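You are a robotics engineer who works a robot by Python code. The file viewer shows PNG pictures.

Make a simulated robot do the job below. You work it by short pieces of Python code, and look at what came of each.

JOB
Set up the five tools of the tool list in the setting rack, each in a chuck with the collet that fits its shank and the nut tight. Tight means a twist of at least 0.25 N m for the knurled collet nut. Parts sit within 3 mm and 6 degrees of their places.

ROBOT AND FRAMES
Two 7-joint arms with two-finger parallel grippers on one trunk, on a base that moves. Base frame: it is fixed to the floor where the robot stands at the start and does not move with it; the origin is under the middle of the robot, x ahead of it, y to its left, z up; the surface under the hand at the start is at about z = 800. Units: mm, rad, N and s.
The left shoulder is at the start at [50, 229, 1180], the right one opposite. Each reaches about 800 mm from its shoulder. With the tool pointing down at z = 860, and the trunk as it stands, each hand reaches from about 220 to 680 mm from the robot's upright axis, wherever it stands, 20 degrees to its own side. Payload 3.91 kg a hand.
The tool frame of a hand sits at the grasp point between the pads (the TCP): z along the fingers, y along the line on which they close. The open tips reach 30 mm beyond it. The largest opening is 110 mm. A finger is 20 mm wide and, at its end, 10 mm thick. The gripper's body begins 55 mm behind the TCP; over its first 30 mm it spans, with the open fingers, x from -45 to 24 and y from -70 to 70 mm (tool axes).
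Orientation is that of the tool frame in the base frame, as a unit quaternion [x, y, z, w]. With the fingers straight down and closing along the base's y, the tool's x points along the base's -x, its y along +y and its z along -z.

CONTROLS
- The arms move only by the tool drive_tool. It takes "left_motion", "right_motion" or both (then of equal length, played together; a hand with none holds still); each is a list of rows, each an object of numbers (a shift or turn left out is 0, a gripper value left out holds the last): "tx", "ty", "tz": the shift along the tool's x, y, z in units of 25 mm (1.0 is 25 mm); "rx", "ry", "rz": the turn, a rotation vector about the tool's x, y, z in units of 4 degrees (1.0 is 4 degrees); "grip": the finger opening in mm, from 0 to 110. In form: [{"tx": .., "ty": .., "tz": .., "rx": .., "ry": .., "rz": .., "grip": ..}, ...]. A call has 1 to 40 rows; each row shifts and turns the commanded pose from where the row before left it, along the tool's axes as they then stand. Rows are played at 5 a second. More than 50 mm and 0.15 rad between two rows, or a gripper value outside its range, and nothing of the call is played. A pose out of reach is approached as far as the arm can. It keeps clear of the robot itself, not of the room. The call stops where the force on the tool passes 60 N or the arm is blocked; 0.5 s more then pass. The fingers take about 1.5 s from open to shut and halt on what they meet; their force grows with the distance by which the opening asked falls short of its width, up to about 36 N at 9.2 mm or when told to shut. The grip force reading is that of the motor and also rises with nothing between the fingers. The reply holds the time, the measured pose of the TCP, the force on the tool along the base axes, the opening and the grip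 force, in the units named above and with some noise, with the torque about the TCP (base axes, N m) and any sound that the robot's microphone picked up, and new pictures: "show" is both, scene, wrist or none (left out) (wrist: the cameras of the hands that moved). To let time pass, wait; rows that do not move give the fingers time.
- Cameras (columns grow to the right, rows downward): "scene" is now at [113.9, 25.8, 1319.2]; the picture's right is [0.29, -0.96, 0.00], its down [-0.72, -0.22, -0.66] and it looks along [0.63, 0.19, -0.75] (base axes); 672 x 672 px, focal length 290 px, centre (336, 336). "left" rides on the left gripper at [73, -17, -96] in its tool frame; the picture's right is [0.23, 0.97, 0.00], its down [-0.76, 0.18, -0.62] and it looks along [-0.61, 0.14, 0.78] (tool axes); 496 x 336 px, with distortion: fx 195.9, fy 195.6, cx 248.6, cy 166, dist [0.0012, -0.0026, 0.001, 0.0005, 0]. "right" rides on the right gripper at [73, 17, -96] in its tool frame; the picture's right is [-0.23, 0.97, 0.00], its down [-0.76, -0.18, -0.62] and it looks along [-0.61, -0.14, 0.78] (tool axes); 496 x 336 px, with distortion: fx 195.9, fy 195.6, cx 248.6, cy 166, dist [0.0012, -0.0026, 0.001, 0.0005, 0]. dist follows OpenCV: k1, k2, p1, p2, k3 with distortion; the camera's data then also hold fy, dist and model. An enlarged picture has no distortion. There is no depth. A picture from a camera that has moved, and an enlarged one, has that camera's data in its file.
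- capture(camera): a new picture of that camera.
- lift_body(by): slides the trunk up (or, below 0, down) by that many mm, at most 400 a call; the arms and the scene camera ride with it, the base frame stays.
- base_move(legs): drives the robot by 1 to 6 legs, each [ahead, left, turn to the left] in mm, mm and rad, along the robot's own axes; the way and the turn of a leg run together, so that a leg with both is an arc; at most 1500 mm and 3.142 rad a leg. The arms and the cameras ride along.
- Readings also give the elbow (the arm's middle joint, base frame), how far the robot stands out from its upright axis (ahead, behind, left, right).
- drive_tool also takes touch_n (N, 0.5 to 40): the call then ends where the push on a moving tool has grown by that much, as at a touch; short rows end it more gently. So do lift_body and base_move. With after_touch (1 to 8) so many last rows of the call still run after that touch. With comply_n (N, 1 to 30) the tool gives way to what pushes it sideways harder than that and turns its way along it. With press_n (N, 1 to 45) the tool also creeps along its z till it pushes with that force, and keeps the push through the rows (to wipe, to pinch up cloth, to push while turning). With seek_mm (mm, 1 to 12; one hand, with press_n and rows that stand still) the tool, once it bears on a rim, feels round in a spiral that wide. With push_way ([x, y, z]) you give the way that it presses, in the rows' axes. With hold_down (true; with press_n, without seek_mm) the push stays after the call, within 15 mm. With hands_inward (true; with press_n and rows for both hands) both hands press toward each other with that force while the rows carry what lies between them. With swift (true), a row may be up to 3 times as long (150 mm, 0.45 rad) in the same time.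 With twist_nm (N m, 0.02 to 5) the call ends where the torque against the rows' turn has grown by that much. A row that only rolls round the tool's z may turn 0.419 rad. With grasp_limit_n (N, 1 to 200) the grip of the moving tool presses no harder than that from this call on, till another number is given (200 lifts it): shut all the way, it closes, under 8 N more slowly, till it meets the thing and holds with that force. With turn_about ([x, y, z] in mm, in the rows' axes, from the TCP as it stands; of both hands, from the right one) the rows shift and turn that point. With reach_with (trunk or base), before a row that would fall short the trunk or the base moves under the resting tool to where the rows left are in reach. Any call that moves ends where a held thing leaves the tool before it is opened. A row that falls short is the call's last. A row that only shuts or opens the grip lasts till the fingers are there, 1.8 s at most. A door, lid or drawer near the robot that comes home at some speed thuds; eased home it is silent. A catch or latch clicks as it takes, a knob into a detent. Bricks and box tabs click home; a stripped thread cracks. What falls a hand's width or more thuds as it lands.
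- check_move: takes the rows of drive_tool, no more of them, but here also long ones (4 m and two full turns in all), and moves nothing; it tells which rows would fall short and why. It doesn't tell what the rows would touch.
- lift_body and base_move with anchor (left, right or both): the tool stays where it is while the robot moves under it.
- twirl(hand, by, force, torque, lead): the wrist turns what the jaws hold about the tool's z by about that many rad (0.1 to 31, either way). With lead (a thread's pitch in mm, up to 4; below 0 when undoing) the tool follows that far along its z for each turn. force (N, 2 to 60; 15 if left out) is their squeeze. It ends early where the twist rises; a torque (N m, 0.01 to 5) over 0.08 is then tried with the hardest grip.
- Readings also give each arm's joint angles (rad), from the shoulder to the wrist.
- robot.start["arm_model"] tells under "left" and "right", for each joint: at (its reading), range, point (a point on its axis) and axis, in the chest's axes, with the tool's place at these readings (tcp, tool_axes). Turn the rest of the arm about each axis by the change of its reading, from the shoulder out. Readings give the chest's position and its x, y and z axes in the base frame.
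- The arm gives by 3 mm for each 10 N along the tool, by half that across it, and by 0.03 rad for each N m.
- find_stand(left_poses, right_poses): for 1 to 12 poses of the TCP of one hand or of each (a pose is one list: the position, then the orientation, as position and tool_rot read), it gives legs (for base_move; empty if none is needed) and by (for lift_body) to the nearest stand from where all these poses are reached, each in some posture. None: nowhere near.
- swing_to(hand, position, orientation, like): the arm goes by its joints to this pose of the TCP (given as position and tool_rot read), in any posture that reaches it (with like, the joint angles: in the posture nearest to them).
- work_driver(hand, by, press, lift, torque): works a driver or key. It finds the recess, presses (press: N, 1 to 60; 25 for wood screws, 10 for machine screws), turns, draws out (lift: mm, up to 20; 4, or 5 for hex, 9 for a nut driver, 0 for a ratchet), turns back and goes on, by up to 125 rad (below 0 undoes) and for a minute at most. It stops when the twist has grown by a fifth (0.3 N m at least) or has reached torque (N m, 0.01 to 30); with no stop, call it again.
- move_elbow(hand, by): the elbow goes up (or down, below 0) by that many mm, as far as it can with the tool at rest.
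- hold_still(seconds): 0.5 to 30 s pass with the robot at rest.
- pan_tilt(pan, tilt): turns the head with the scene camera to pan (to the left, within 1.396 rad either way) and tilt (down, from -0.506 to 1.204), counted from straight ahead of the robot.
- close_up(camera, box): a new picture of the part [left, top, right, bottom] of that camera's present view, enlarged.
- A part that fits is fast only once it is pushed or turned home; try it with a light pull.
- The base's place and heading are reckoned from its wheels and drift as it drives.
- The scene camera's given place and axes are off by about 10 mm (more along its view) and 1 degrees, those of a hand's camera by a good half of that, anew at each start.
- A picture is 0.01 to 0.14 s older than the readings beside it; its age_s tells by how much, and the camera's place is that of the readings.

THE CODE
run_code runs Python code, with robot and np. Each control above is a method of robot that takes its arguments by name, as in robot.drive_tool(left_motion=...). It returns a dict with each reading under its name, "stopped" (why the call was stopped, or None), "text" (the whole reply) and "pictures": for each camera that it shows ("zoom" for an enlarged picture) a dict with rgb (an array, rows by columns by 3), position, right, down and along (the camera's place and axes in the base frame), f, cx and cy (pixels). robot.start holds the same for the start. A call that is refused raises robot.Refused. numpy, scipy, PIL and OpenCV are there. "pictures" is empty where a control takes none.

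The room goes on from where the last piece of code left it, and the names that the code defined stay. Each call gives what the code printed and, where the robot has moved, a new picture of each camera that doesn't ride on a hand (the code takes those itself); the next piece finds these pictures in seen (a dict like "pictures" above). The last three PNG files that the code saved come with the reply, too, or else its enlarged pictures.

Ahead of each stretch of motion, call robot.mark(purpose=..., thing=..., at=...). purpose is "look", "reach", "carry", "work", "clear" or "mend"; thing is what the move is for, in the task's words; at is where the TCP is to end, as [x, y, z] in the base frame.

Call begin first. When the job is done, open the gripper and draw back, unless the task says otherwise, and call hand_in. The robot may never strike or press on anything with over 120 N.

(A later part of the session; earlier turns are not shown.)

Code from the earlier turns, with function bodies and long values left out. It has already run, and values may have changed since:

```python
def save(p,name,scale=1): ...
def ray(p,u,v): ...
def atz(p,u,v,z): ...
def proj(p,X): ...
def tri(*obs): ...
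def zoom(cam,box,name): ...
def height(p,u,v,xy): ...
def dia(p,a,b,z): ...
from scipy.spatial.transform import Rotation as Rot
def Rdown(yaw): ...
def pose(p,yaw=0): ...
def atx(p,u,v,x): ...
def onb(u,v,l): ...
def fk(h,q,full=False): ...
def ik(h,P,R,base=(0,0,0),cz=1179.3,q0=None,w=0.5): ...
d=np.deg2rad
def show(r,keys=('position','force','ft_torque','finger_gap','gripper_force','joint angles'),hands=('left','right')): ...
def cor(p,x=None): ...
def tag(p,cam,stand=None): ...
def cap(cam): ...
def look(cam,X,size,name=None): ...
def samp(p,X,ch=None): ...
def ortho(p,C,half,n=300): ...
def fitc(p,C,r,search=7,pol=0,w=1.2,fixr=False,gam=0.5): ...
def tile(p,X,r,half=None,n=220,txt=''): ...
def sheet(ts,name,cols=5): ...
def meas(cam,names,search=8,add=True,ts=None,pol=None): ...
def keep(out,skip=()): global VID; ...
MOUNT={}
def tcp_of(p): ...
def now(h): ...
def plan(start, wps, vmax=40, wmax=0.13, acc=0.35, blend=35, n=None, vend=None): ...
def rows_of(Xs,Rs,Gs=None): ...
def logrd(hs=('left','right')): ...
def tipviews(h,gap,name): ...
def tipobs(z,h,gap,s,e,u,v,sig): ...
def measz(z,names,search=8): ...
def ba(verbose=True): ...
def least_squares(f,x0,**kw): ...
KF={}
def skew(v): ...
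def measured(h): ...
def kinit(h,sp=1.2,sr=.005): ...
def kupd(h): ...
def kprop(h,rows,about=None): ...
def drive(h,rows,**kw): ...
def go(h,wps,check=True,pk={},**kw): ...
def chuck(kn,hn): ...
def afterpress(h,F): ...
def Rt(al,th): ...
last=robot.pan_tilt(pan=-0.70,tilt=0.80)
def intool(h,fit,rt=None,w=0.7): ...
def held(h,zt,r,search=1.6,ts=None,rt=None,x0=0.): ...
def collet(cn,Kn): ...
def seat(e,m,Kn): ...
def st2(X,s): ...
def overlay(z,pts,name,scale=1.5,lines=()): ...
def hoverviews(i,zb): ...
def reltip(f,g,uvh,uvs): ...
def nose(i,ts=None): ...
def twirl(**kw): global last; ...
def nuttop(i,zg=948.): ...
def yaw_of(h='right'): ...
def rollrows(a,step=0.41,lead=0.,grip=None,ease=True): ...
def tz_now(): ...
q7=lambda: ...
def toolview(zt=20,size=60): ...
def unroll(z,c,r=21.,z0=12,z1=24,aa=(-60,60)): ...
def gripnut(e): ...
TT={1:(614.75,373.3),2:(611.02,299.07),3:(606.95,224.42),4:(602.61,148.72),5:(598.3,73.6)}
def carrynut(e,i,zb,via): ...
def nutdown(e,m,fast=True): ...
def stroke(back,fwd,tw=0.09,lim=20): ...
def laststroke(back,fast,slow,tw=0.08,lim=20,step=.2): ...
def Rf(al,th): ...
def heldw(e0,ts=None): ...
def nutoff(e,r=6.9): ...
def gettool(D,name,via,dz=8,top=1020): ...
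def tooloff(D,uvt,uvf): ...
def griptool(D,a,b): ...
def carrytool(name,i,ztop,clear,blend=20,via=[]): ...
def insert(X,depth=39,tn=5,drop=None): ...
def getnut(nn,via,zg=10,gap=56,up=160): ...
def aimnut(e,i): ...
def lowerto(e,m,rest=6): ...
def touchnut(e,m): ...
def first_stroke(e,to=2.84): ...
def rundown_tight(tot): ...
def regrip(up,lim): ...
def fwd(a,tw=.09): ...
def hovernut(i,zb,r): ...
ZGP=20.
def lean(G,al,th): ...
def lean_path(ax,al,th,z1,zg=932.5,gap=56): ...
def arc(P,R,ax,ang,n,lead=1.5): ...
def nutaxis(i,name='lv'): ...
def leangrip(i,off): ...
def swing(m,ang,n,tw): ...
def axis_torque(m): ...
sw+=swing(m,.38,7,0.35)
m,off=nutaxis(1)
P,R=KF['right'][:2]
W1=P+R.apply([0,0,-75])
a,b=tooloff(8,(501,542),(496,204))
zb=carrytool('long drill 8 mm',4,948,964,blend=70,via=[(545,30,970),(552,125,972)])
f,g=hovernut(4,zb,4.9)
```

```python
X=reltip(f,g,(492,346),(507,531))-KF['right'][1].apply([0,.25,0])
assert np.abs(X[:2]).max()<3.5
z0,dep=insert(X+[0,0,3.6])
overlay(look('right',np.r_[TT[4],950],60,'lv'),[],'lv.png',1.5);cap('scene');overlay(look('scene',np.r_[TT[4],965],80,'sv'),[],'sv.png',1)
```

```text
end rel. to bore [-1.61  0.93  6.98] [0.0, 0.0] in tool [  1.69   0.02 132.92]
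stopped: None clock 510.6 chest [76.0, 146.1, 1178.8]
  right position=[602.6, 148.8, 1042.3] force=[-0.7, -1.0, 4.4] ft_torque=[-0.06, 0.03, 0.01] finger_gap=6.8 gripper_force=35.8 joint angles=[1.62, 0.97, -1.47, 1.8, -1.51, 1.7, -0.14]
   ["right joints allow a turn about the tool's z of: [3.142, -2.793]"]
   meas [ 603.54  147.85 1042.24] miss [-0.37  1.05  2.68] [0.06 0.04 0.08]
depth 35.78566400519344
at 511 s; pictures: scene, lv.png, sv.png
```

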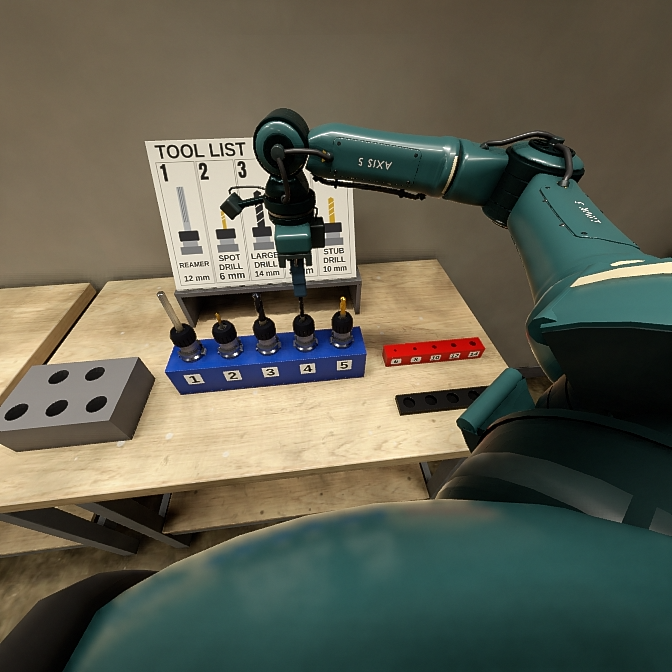

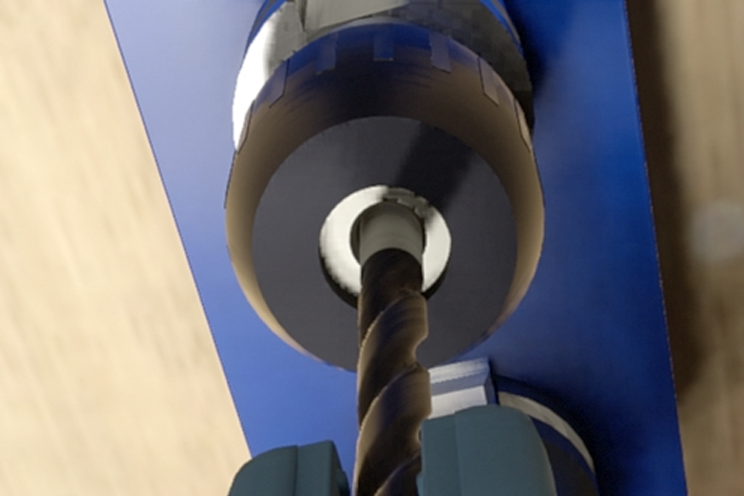

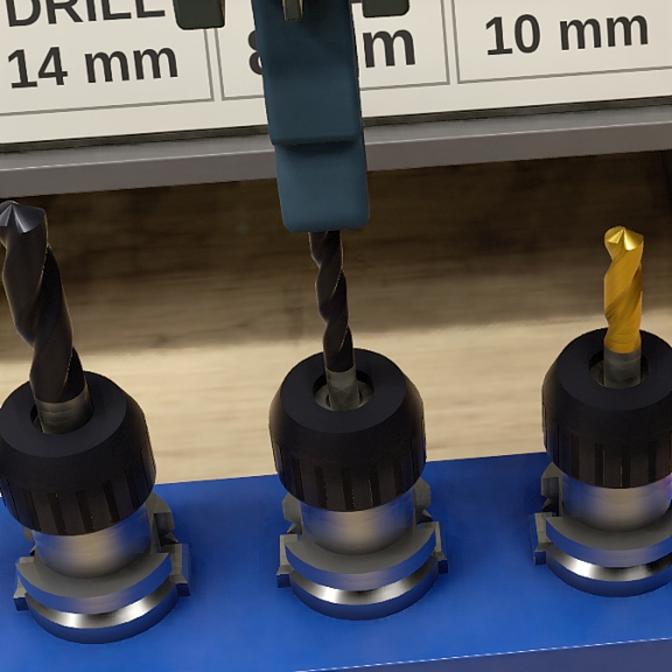

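```python
def boxes(gp):
    B=[((-24,24),(-56,56),(-75,-55)),((-25,25),(-63,63),(-115,-75)),((-45,-24),(-24,24),(-118,-70))]
    for s in (-1,1):
        for x,t,z in (((-10,10),10,(13,30)),((-11,11),17,(-45,13)),((-13,13),18,(-60,-43))):
            B.append((x,tuple(sorted((s*gp/2,s*(gp/2+t)))),z))
    return B
def cyl(c,r,z0,z1): 
    a=np.linspace(0,2*np.pi,24,endpoint=False);return np.array([[c[0]+r*np.cos(t),c[1]+r*np.sin(t),z] for t in a for z in np.r_[np.arange(z0,z1,3),z1]])
OBST={'d3':cyl(TT[3],7,948,1016),'n3':np.vstack([cyl(TT[3],21.5,922,940),cyl(TT[3],17,940,948)]),'d5':cyl(TT[5],5,948,993),'n5':np.vstack([cyl(TT[5],21.5,922,940),cyl(TT[5],17,940,948)]),'own':cyl(TT[4],4,950,1040)}
def clear(P,R,gp):
    out={}
    for k,pts in OBST.items():
        q=R.inv().apply(pts-P);dm=1e9
        for b in boxes(gp):
            b=np.array(b);dd=np.maximum(np.maximum(b[:,0]-q,q-b[:,1]),0);dm=min(dm,np.linalg.norm(dd,axis=1).min())
        qc=MOUNT['right'][1].inv().apply(q-MOUNT['right'][0]);b=np.array([(-23,23),(-23,23),(-42,3)]);dd=np.maximum(np.maximum(b[:,0]-qc,qc-b[:,1]),0)
        out[k]=round(float(min(dm,np.linalg.norm(dd,axis=1).min())),1)
    return out
ax4=np.array([602.6,148.4])
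for th in (35,45,55,65):
    print('lean',th)
    for al in (40,35,30,25,20,-20,-25,-30,-35,-40):
        P,R=lean(np.r_[ax4,932.5],al,th);c=clear(P,R,52);q,er=ik('right',P,R,(76,146,d(30)),q0=[1.5,.9,-1.6,1.9,-2,1.4,1.5])
        print('  ',al,c,'ik %.0f'%er,q[[3,4,5]])
```

```text
lean 35
   40 {'d3': 40.2, 'n3': 21.8, 'd5': 0.0, 'n5': 10.7, 'own': 19.6} ik 0 [ 2.24 -2.28  1.01]
   35 {'d3': 38.4, 'n3': 19.5, 'd5': 0.0, 'n5': 8.9, 'own': 19.6} ik 0 [ 2.25 -2.33  1.08]
   30 {'d3': 35.4, 'n3': 17.8, 'd5': 2.3, 'n5': 7.3, 'own': 19.5} ik 0 [ 2.25 -2.36  1.15]
   25 {'d3': 32.5, 'n3': 16.8, 'd5': 6.8, 'n5': 7.0, 'own': 19.5} ik 0 [ 2.26 -2.38  1.22]
   20 {'d3': 30.1, 'n3': 16.4, 'd5': 11.1, 'n5': 6.3, 'own': 19.5} ik 0 [ 2.25 -2.39  1.3 ]
   -20 {'d3': 10.0, 'n3': 8.6, 'd5': 28.5, 'n5': 12.8, 'own': 19.3} ik 0 [ 2.08 -2.26  1.76]
   -25 {'d3': 7.8, 'n3': 8.1, 'd5': 30.3, 'n5': 14.3, 'own': 19.3} ik 0 [ 2.04 -2.23  1.8 ]
   -30 {'d3': 3.8, 'n3': 7.5, 'd5': 32.6, 'n5': 15.3, 'own': 19.2} ik 0 [ 2.01 -2.2   1.84]
   -35 {'d3': 0.0, 'n3': 8.5, 'd5': 35.5, 'n5': 16.6, 'own': 19.2} ik 0 [ 1.96 -2.16  1.87]
   -40 {'d3': 0.0, 'n3': 9.5, 'd5': 38.6, 'n5': 17.8, 'own': 19.2} ik 0 [ 1.92 -2.13  1.9 ]
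lean 45
   40 {'d3': 39.0, 'n3': 21.6, 'd5': 0.0, 'n5': 4.8, 'own': 21.8} ik 0 [ 2.3 -2.6  0.9]
   35 {'d3': 37.1, 'n3': 19.4, 'd5': 0.0, 'n5': 4.3, 'own': 21.8} ik 0 [ 2.32 -2.65  1.  ]
   30 {'d3': 35.6, 'n3': 17.7, 'd5': 2.9, 'n5': 4.9, 'own': 21.8} ik 0 [ 2.33 -2.67  1.1 ]
   25 {'d3': 34.1, 'n3': 16.8, 'd5': 7.9, 'n5': 4.2, 'own': 21.8} ik 0 [ 2.33 -2.69  1.21]
   20 {'d3': 31.5, 'n3': 16.3, 'd5': 12.9, 'n5': 5.5, 'own': 21.8} ik 0 [ 2.33 -2.69  1.31]
   -20 {'d3': 15.1, 'n3': 8.5, 'd5': 29.5, 'n5': 13.9, 'own': 21.7} ik 0 [ 2.11 -2.44  1.88]
   -25 {'d3': 9.8, 'n3': 6.6, 'd5': 31.6, 'n5': 14.9, 'own': 21.8} ik 0 [ 2.06 -2.39  1.93]
   -30 {'d3': 5.3, 'n3': 5.8, 'd5': 34.3, 'n5': 15.2, 'own': 21.8} ik 0 [ 2.01 -2.34  1.96]
   -35 {'d3': 1.8, 'n3': 5.3, 'd5': 36.1, 'n5': 16.5, 'own': 21.8} ik 0 [ 1.96 -2.25  1.96]
   -40 {'d3': 0.0, 'n3': 5.6, 'd5': 37.4, 'n5': 17.6, 'own': 21.8} ik 0 [ 1.91 -2.17  1.96]
lean 55
   40 {'d3': 38.3, 'n3': 21.8, 'd5': 0.0, 'n5': 0.0, 'own': 22.0} ik 0 [ 2.33 -2.81  0.93]
   35 {'d3': 36.3, 'n3': 19.5, 'd5': 0.0, 'n5': 0.0, 'own': 22.0} ik 5 [ 2.35 -2.81  1.19]
   30 {'d3': 34.8, 'n3': 17.8, 'd5': 5.0, 'n5': 1.1, 'own': 22.0} ik 21 [ 2.35 -2.81  1.19]
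   25 {'d3': 33.8, 'n3': 16.8, 'd5': 11.2, 'n5': 2.1, 'own': 22.0} ik 28 [ 2.35 -2.81  1.19]
   20 {'d3': 33.1, 'n3': 16.4, 'd5': 17.5, 'n5': 4.5, 'own': 22.0} ik 20 [ 2.35 -2.81  1.26]
   -20 {'d3': 22.9, 'n3': 8.5, 'd5': 30.8, 'n5': 15.2, 'own': 21.9} ik 0 [ 2.1  -2.54  1.96]
   -25 {'d3': 17.5, 'n3': 6.3, 'd5': 33.2, 'n5': 14.9, 'own': 22.0} ik 0 [ 2.05 -2.41  1.96]
   -30 {'d3': 11.1, 'n3': 4.2, 'd5': 34.3, 'n5': 15.3, 'own': 22.0} ik 0 [ 2.   -2.31  1.96]
   -35 {'d3': 4.7, 'n3': 2.2, 'd5': 35.2, 'n5': 16.6, 'own': 22.0} ik 0 [ 1.94 -2.21  1.96]
   -40 {'d3': 0.0, 'n3': 1.5, 'd5': 36.6, 'n5': 17.8, 'own': 22.0} ik 0 [ 1.88 -2.12  1.96]
lean 65
   40 {'d3': 38.1, 'n3': 22.3, 'd5': 2.0, 'n5': 0.0, 'own': 22.3} ik 0 [ 2.33 -2.81  0.86]
   35 {'d3': 36.0, 'n3': 20.1, 'd5': 7.1, 'n5': 0.0, 'own': 22.3} ik 0 [ 2.35 -2.81  1.09]
   30 {'d3': 34.4, 'n3': 18.2, 'd5': 13.3, 'n5': 0.0, 'own': 22.3} ik 15 [ 2.35 -2.81  1.1 ]
   25 {'d3': 33.3, 'n3': 17.1, 'd5': 18.1, 'n5': 1.7, 'own': 22.2} ik 68 [ 2.36 -2.81  1.36]
   20 {'d3': 32.7, 'n3': 16.7, 'd5': 20.9, 'n5': 4.5, 'own': 22.2} ik 55 [ 2.34 -2.81  1.48]
   -20 {'d3': 22.9, 'n3': 8.5, 'd5': 32.2, 'n5': 15.5, 'own': 22.2} ik 0 [ 2.07 -2.46  1.96]
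   -25 {'d3': 20.8, 'n3': 6.3, 'd5': 33.3, 'n5': 15.1, 'own': 22.2} ik 0 [ 2.02 -2.34  1.96]
   -30 {'d3': 18.0, 'n3': 3.5, 'd5': 33.8, 'n5': 15.7, 'own': 22.2} ik 0 [ 1.96 -2.24  1.96]
   -35 {'d3': 12.9, 'n3': 0.3, 'd5': 34.8, 'n5': 16.9, 'own': 22.2} ik 0 [ 1.89 -2.14  1.96]
   -40 {'d3': 6.4, 'n3': 0.0, 'd5': 36.3, 'n5': 18.2, 'own': 22.3} ik 0 [ 1.83 -2.05  1.96]
at 511 s; pictures: none, as the robot has not moved
```

```python
def sim(rows,gp,P=None,R=None):
    if P is None: P,R=KF['right'][0].copy(),KF['right'][1]
    cs=[]
    for r in rows:
        P=P+R.apply(25*np.array([r.get(k,0) for k in('tx','ty','tz')]));R=R*Rot.from_rotvec(np.deg2rad(4*np.array([r.get(k,0) for k in('rx','ry','rz')],float)))
        cs.append(clear(P,R,gp))
    return {k:min(c[k] for c in cs) for k in cs[0]},P,R
def lean_path(ax,al,th,zg=932.5,gap=52,n=17):
    P,R=KF['right'][:2];G0=P+R.apply([0,0,ZGP]);y0=np.rad2deg(yaw_of())+180
    u=np.linspace(0,1,n+1);s=lambda x:np.clip(x,0,1)**2*(3-2*np.clip(x,0,1));Xs=[];Rs=[]
    for t in u:
        k=s(t/.75);zz=G0[2]+(zg-G0[2])*s(t)**2.2;xy=G0[:2]+(np.array(ax)-G0[:2])*k
        p,r=lean([xy[0],xy[1],zz],y0+(al-y0)*s(t/.8),th*k);Xs.append(p);Rs.append(r)
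    Xs[0],Rs[0]=P,R
    return rows_of(np.array(Xs),Rs,[gap]*len(Xs))
rows=lean_path(ax4,21,38);c,P,R=sim(rows,52);print(c,max(np.deg2rad(4)*np.linalg.norm([r['rx'],r['ry'],r['rz']]) for r in rows))
ar=arc(P,R,ax4,.75,8);print(sim(ar,50,P,R)[0]);print(robot.check_move(right_motion=rows+ar)['text'])
```

```text
{'d3': 30.7, 'n3': 16.4, 'd5': 10.6, 'n5': 5.8, 'own': 20.7} 0.14760867234615502
{'d3': 9.5, 'n3': 8.9, 'd5': 15.2, 'n5': 8.1, 'own': 20.7}
every row is in reach
at 511 s; pictures: scene
```

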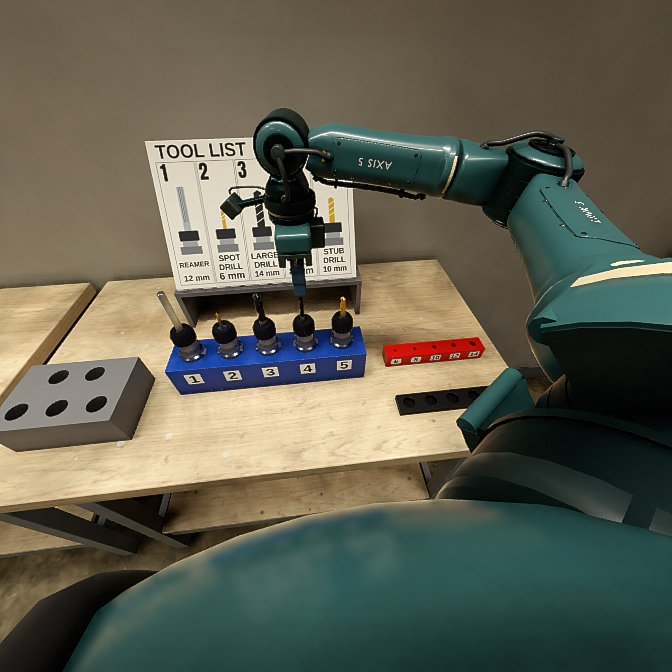

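```python
robot.mark(purpose='reach',thing='collet nut',at=list(lean(np.r_[ax4,932.5],21,38)[0]))
drive('right',[dict(grip=40)])
drive('right',lean_path(ax4,21,38))
m,off=nutaxis(4)
cap('scene');overlay(look('scene',np.r_[TT[4],975],150,'sv'),[],'sv.png',1.3)
```

```text
stopped: None clock 511.8 chest [76.3, 146.2, 1178.7]
  right position=[602.6, 148.7, 1042.3] force=[-0.2, -1.8, -0.2] ft_torque=[0.03, 0.01, 0.0] finger_gap=39.4 gripper_force=0.0 joint angles=[1.62, 0.97, -1.47, 1.8, -1.51, 1.7, -0.14]
   ["right joints allow a turn about the tool's z of: [3.142, -2.793]"]
stopped: None clock 515.5 chest [77.0, 146.2, 1179.2]
  right position=[592.1, 146.1, 948.2] force=[0.3, 0.3, 0.0] ft_torque=[-0.02, -0.01, 0.01] finger_gap=51.4 gripper_force=0.1 joint angles=[1.29, 1.15, -1.58, 2.29, -2.5, 1.32, 1.45]
   ["right joints allow a turn about the tool's z of: [2.269, -4.887]"]
   meas [591.3  145.51 947.79] miss [ 0.2   1.52 -0.47] [ 0.17 -0.14 -0.32]
nut top from the grip point [ 0.11 -0.82 16.72] (np.float64(17.02326649210661), np.float64(0.04670794661408535))
at 516 s; pictures: scene, lv.png, sv.png
```

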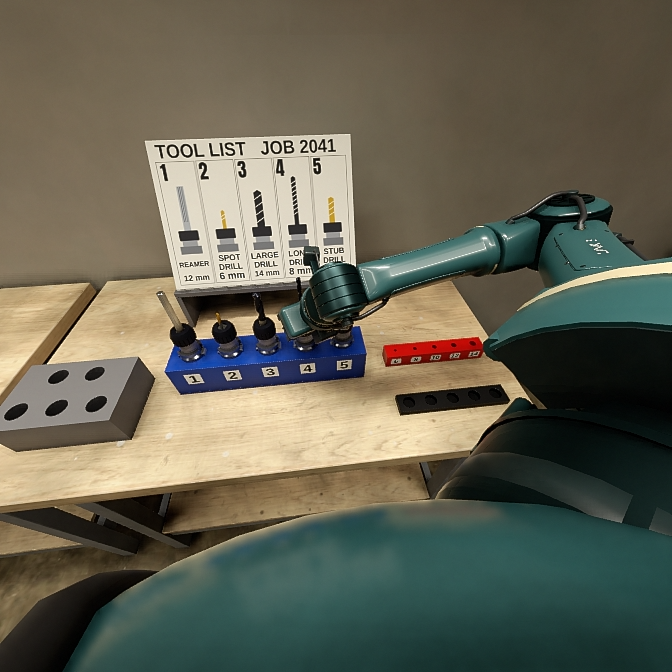

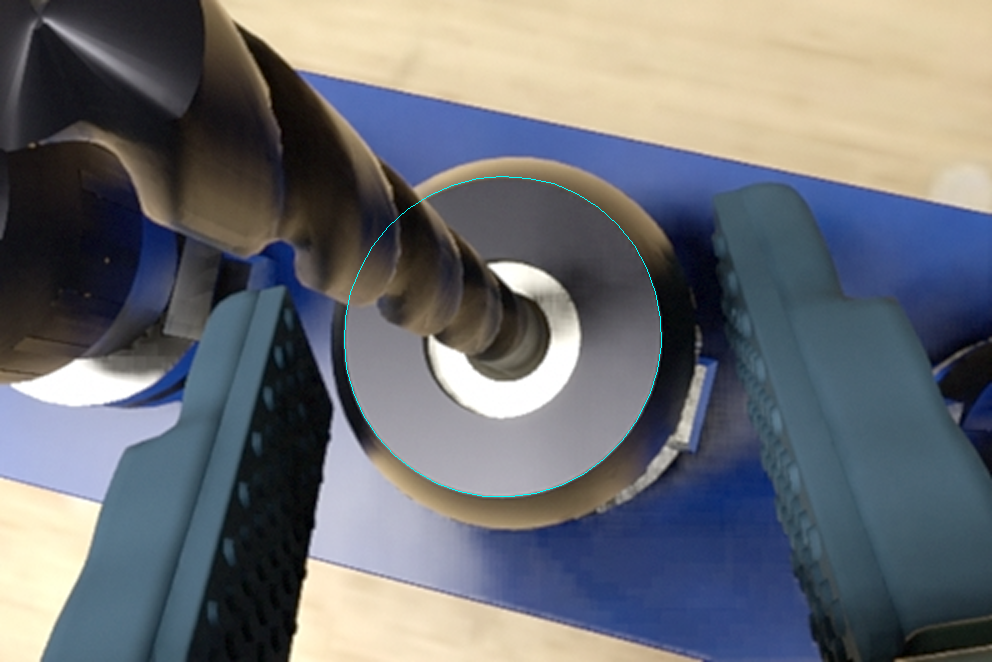

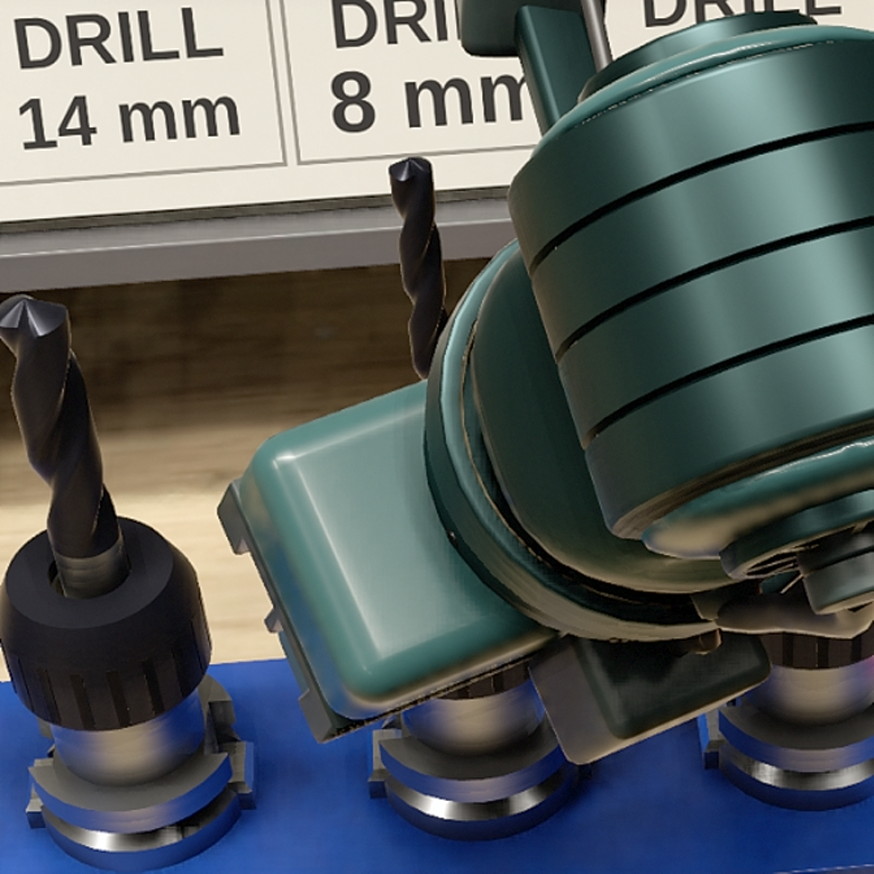

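```python
robot.mark(purpose='work',thing='collet nut',at=list(lean(np.r_[ax4,932.5],-21,38)[0]))
m,off=leangrip(4,off)
sw=swing(m,.74,8,0.55);assert not last['stopped']
m,off=nutaxis(4)
P,R=KF['right'][:2];ax=(P+R.apply(m))[:2]
drive('right',[dict(grip=50)]+arc(P,R,ax,-.72,6,lead=0))
m,off=nutaxis(4)
if np.abs(off[:2]).max()>.7: m,off=leangrip(4,off)
else: drive('right',[dict(grip=0)]);m,off=nutaxis(4)
sw+=swing(m,.70,11,0.55);print('total',sw)
m,off=nutaxis(4)
cap('scene');overlay(look('scene',np.r_[TT[4],975],150,'sv'),[],'sv.png',1.3)
```

```text
stopped: None clock 516.5 chest [77.0, 146.2, 1179.2]
  right position=[591.4, 144.3, 947.2] force=[-0.3, 0.7, -1.0] ft_torque=[-0.05, -0.03, -0.01] finger_gap=40.3 gripper_force=35.8 joint angles=[1.29, 1.16, -1.58, 2.29, -2.5, 1.32, 1.45]
   ["right joints allow a turn about the tool's z of: [2.269, -4.887]"]
   meas [591.67 144.06 947.42] miss [ 0.39  0.35 -0.66] [ 0.13 -0.16 -0.15]
nut top from the grip point [-0.56 -0.16 16.92] (np.float64(17.11254809253511), np.float64(0.03967384540655324))
stopped: None clock 518.5 chest [76.8, 145.2, 1181.9]
  right position=[591.9, 153.1, 948.1] force=[1.1, 2.8, 0.0] ft_torque=[0.01, 0.02, 0.31] finger_gap=40.3 gripper_force=35.5 joint angles=[1.31, 0.82, -1.57, 2.09, -2.38, 1.87, 2.11]
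   ["right joints allow a turn about the tool's z of: [1.047, -5.411]"]
   meas [591.41 152.69 947.37] miss [ 0.06  0.38 -0.42] [ 0.03 -0.19  0.34]
swung 0.732 torque about the axis 0.275
nut top from the grip point [-0.57  0.27 17.02] (np.float64(16.93854154961878), np.float64(0.040067559673198506))
stopped: None clock 520.8 chest [76.9, 145.1, 1181.7]
  right position=[590.6, 143.1, 948.6] force=[0.5, 0.5, 0.3] ft_torque=[0.02, 0.0, -0.01] finger_gap=50.2 gripper_force=0.1 joint angles=[1.32, 1.15, -1.62, 2.29, -2.5, 1.31, 1.48]
   ["right joints allow a turn about the tool's z of: [1.571, -4.887]"]
   meas [589.99 143.12 948.35] miss [-1.31 -0.97  0.62] [0.23 0.04 0.08]
nut top from the grip point [-0.17  0.97 16.31] (np.float64(17.07850781416494), np.float64(0.05330926082034631))
stopped: None clock 522.0 chest [76.9, 145.1, 1181.7]
  right position=[591.3, 145.3, 947.2] force=[0.5, -1.1, 0.8] ft_torque=[0.0, 0.02, -0.02] finger_gap=41.1 gripper_force=35.5 joint angles=[1.32, 1.15, -1.62, 2.28, -2.5, 1.31, 1.48]
   ["right joints allow a turn about the tool's z of: [1.571, -4.887]"]
   meas [591.43 144.5  947.31] miss [ 0.52 -0.3  -0.54] [ 0.26 -0.01  0.09]
nut top from the grip point [-0.33 -0.16 16.63] (np.float64(17.01221937065663), np.float64(0.03418277675467819))
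stopped: None clock 526.2 chest [76.1, 145.7, 1178.6]
  right position=[591.1, 153.8, 948.2] force=[-0.2, -2.1, 0.4] ft_torque=[0.01, 0.0, 0.37] finger_gap=41.1 gripper_force=35.7 joint angles=[1.36, 0.83, -1.61, 2.1, -2.36, 1.83, 2.11]
   ["right joints allow a turn about the tool's z of: [1.047, -5.411]"]
   meas [590.98 153.22 948.13] miss [0.01 0.22 0.51] [ 0.1  -0.1   0.75]
swung 0.688 torque about the axis 0.394
total 1.419945936157967
nut top from the grip point [-0.29  0.15 16.26] (np.float64(17.0623370578954), np.float64(0.04808137878447885))
at 526 s; pictures: scene, lv.png, sv.png
```

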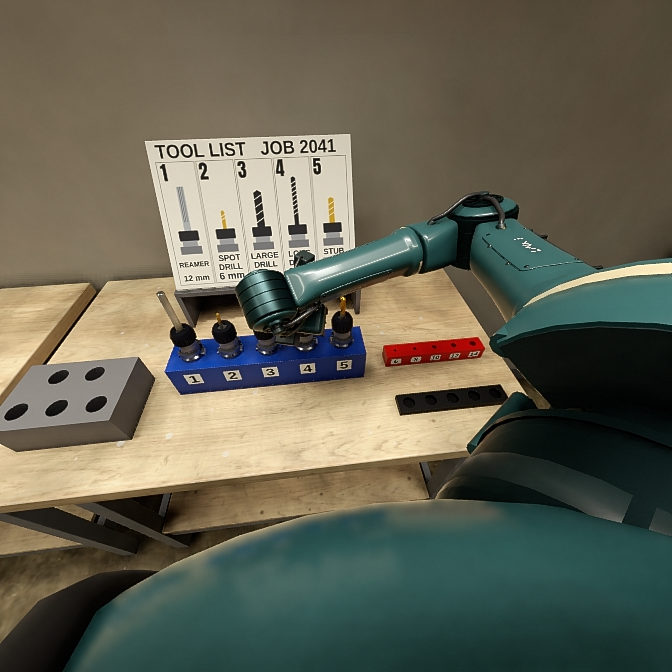

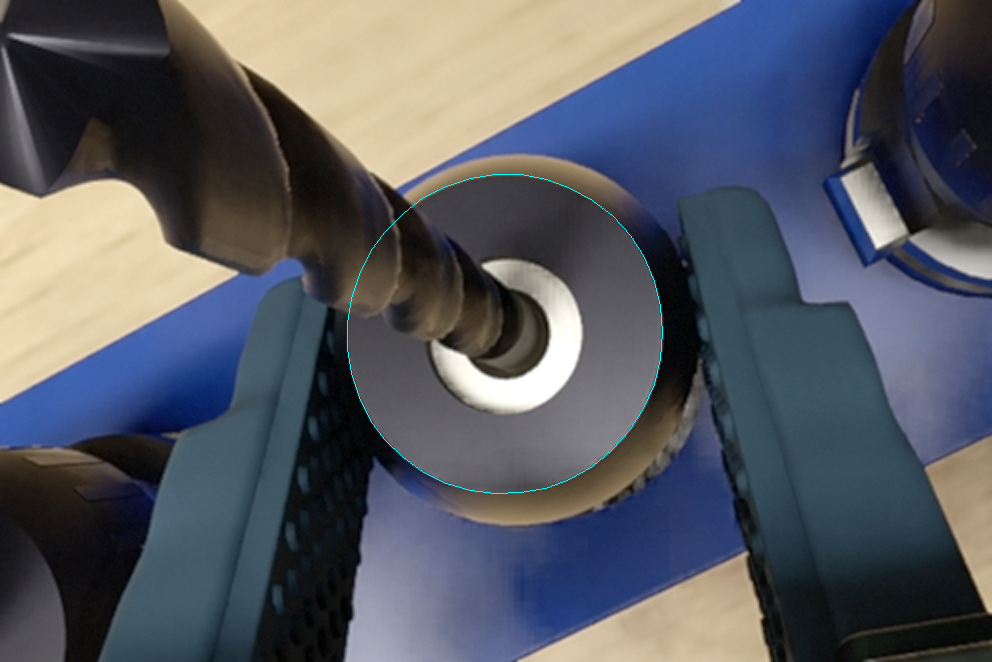

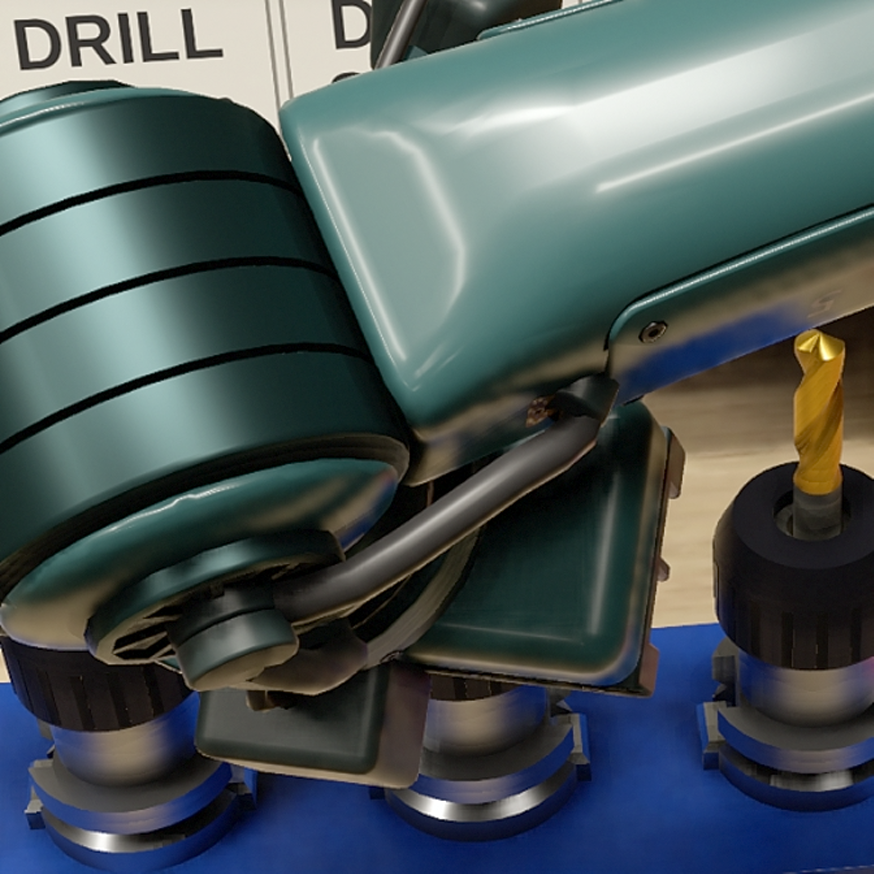

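```python
P,R=KF['right'][:2];P=P.copy()
wps=[(P+[-52,2,52],R,52),((500,60,1085),Rf(d(0),d(25)),80),((490,-70,1100),Rf(d(0),d(15)),100)]
rows=plan((P,R,52),wps,blend=[22,50],acc=.25,vmax=32)
c=sim(plan((P,R,52),wps[:2],blend=[22],vmax=5)[:40],54)[0];print(c)
assert min(c.values())>4
robot.mark(purpose='clear',thing='collet nut',at=[490,-70,1100])
drive('right',[dict(grip=52)])
go('right',wps,pk=dict(blend=[22,50],acc=.25,vmax=32))
cap('scene');ts=[]
for i,(tz_,nm) in {1:(1030,'reamer'),2:(976.5,'spot'),3:(1016,'large'),4:(1039,'long'),5:(992,'stub')}.items():
    N=np.r_[TT[i],948];z=look('scene',N,60);f=fitc(z,N,16.95,3,w=.6);F=np.r_[TT[i],897.8];z2=look('scene',F,70);f2=fitc(z2,F,23.03,3,w=.5,fixr=True)
    print(i,nm,'nut',(f[0]-N)[:2],'r %.2f'%f[1],'flange',(f2[0]-F)[:2])
overlay(look('scene',np.r_[TT[2],955]+[0,35,0],170,'sv'),[np.r_[TT[1],1030],np.r_[TT[2],976.5]],'a.png',1.4)
overlay(look('scene',np.r_[TT[4],960],215,'sv'),[np.r_[TT[3],1016],np.r_[TT[4],1039],np.r_[TT[5],992]],'b.png',1.4)
```

```text
{'d3': 11.0, 'n3': 7.3, 'd5': 28.5, 'n5': 12.9, 'own': 17.4}
stopped: None clock 527.0 chest [76.0, 145.9, 1178.7]
  right position=[591.2, 154.1, 948.3] force=[-0.6, 0.3, -0.3] ft_torque=[0.02, 0.01, 0.06] finger_gap=52.4 gripper_force=0.2 joint angles=[1.36, 0.83, -1.61, 2.1, -2.36, 1.84, 2.12]
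   ["right joints allow a turn about the tool's z of: [1.047, -5.411]"]
right hand would fall short: row 8, 9, 10, 11, 12, 13 (row 8: joint 4 at its end (1 is at the shoulder); short by 27.0 mm and 0.087 rad; another posture of the arm reaches the last pose; with reach_with the robot looks for a place from which the rows are in reach)
Traceback (most recent call last):
  File "code115", line 9, in <module>
    go('right',wps,pk=dict(blend=[22,50],acc=.25,vmax=32))
    ~~^^^^^^^^^^^^^^^^^^^^^^^^^^^^^^^^^^^^^^^^^^^^^^^^^^^^
  File "code28", line 38, in go
    if 'every row is in reach' not in c: print(c);raise RuntimeError('reach')
                                                  ^^^^^^^^^^^^^^^^^^^^^^^^^^^
RuntimeError: reach
at 527 s; pictures: scene
```

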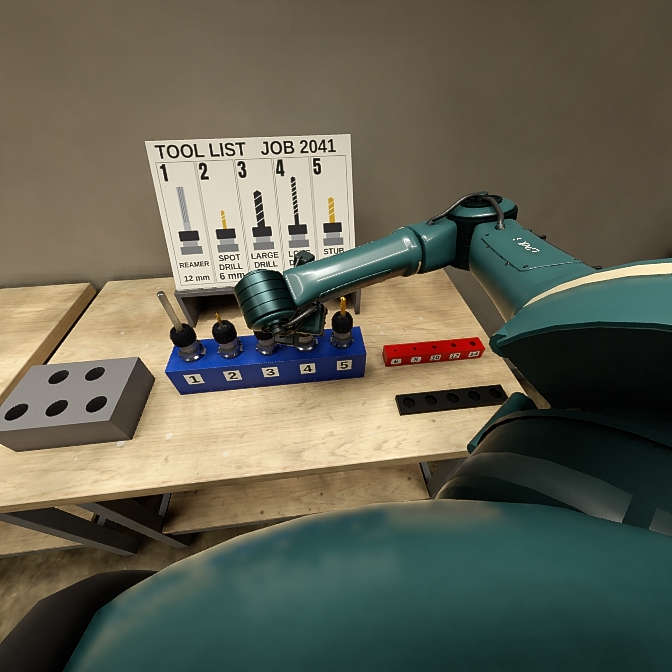

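```python
P,R=KF['right'][:2];P=P.copy()
wps=[(P+[-45,2,55],R,52),((545,130,1110),Rf(d(-15),d(20)),70),((580,-120,1100),Rf(d(-10),0),100)]
fine=plan((P,R,52),wps,blend=[22,40],vmax=6,wmax=.03);c=sim(fine,60)[0];print(c)
assert min(c.values())>3
robot.mark(purpose='clear',thing='collet nut',at=[580,-120,1100])
go('right',wps,pk=dict(blend=[22,40],acc=.25,vmax=32))
cap('scene')
for i,(tz_,nm) in {1:(1030,'reamer'),2:(976.5,'spot'),3:(1016,'large'),4:(1039,'long'),5:(992,'stub')}.items():
    N=np.r_[TT[i],948];z=look('scene',N,60);f=fitc(z,N,16.95,3,w=.6);F=np.r_[TT[i],897.8];z2=look('scene',F,70);f2=fitc(z2,F,23.03,3,w=.5,fixr=True)
    print(i,nm,'nut',(f[0]-N)[:2],'r %.2f'%f[1],'flange',(f2[0]-F)[:2])
overlay(look('scene',np.r_[TT[2],955]+[0,45,0],170,'sv'),[np.r_[TT[1],1030],np.r_[TT[2],976.5]],'a.png',1.4)
overlay(look('scene',np.r_[TT[4],960],215,'sv'),[np.r_[TT[3],1016],np.r_[TT[4],1039],np.r_[TT[5],992]],'b.png',1.4)
```

```text
{'d3': 11.0, 'n3': 4.4, 'd5': 26.1, 'n5': 10.8, 'own': 20.4}
stopped: None clock 531.0 chest [76.6, 145.3, 1175.5]
  right position=[578.1, -118.0, 1100.9] force=[-0.3, -0.1, -0.6] ft_torque=[0.02, 0.01, 0.02] finger_gap=100.3 gripper_force=0.1 joint angles=[1.93, 1.71, -1.51, 1.96, -1.45, 1.97, 0.99]
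   ["right joints allow a turn about the tool's z of: [1.92, -3.84]"]
   meas [ 578.79 -118.45 1100.14] miss [-1.21  1.55  0.14] [ 0.18  0.1  -0.26]
1 reamer nut [-0.29 -0.15] r 16.89 flange [1.26 0.66]
2 spot nut [-1.13 -1.11] r 16.90 flange [ 0.4  -0.59]
3 large nut [-1.18 -1.03] r 16.90 flange [ 0.24 -0.77]
4 long nut [-1.22 -0.09] r 16.91 flange [ 0.22 -0.13]
5 stub nut [-1.53  0.23] r 16.91 flange [-0.08 -0.1 ]
at 531 s; pictures: scene, a.png, b.png
```

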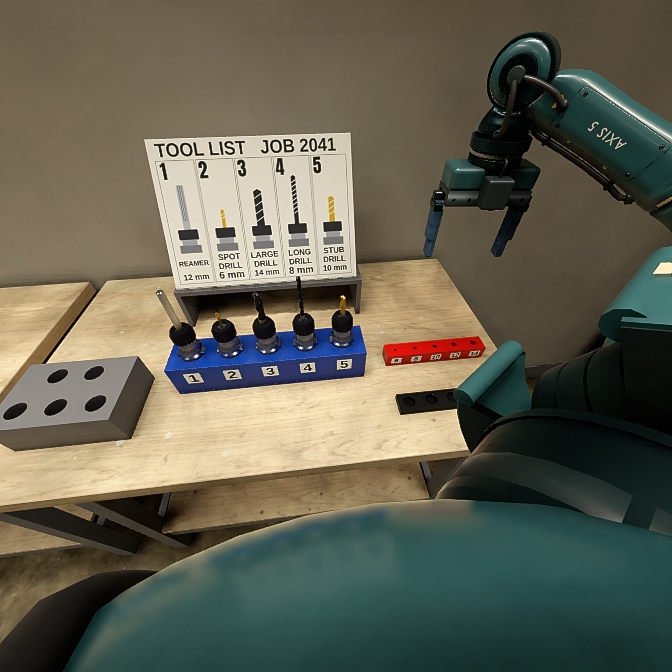

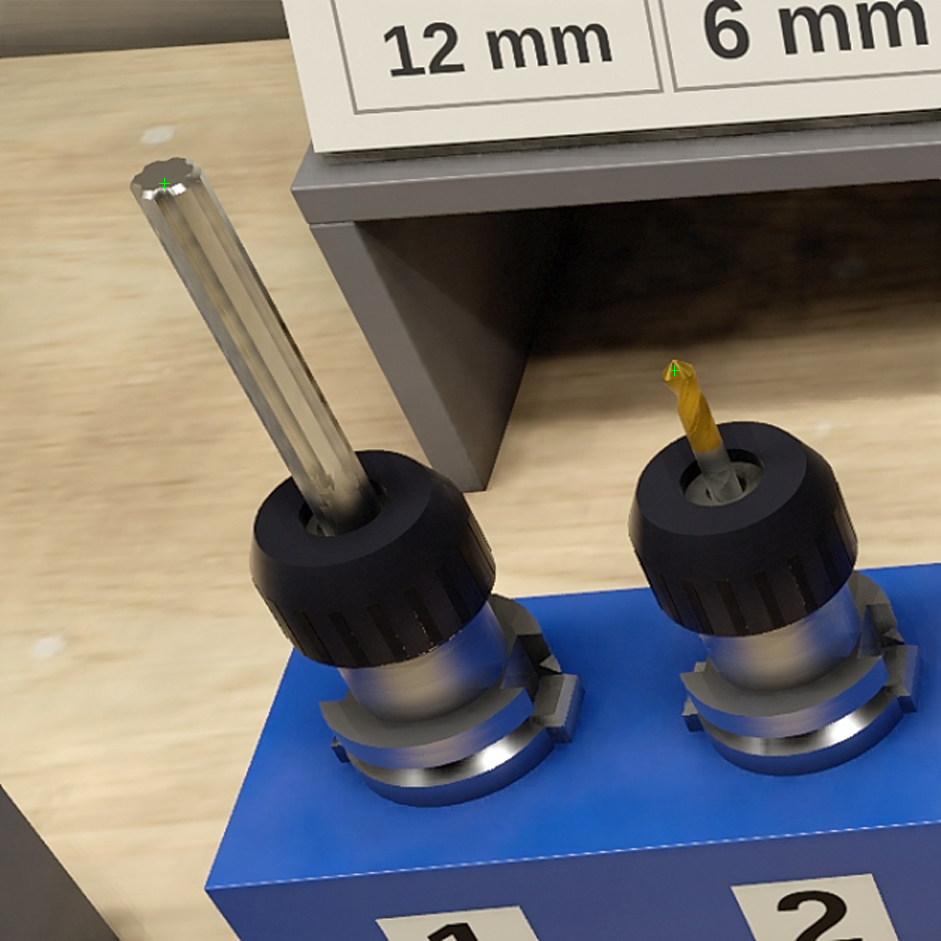

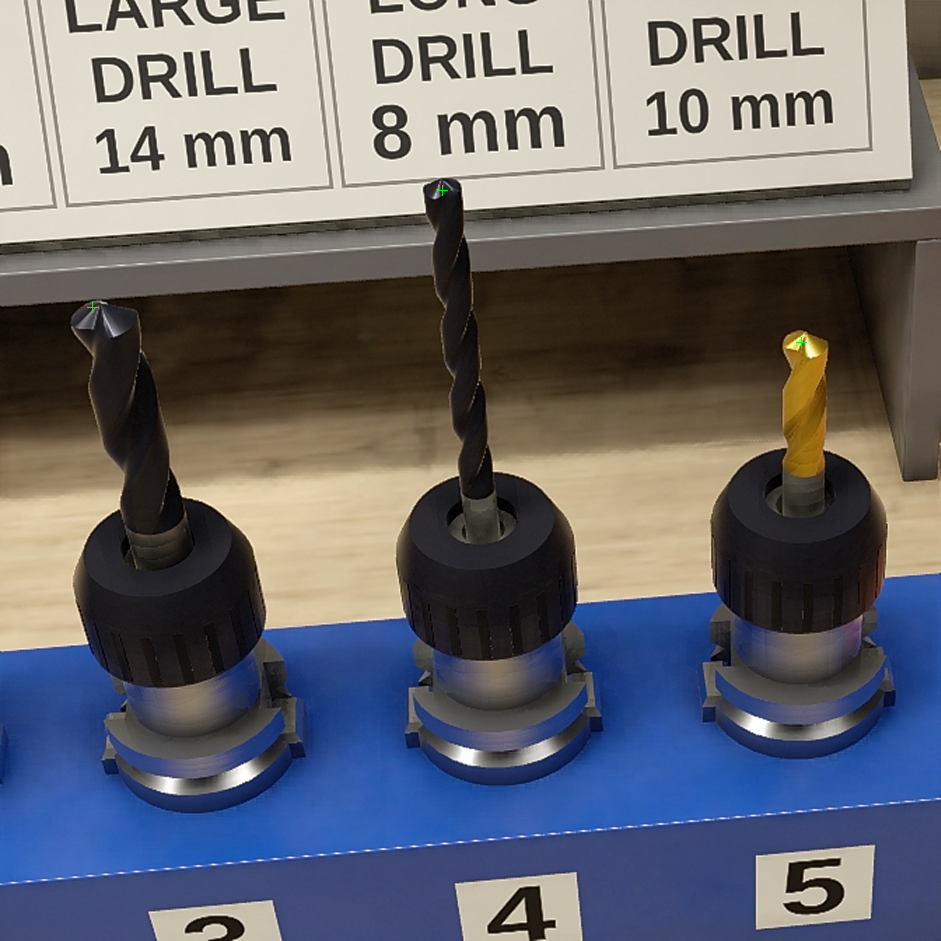

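Request:
hand_in()

```text
Handed in.
```

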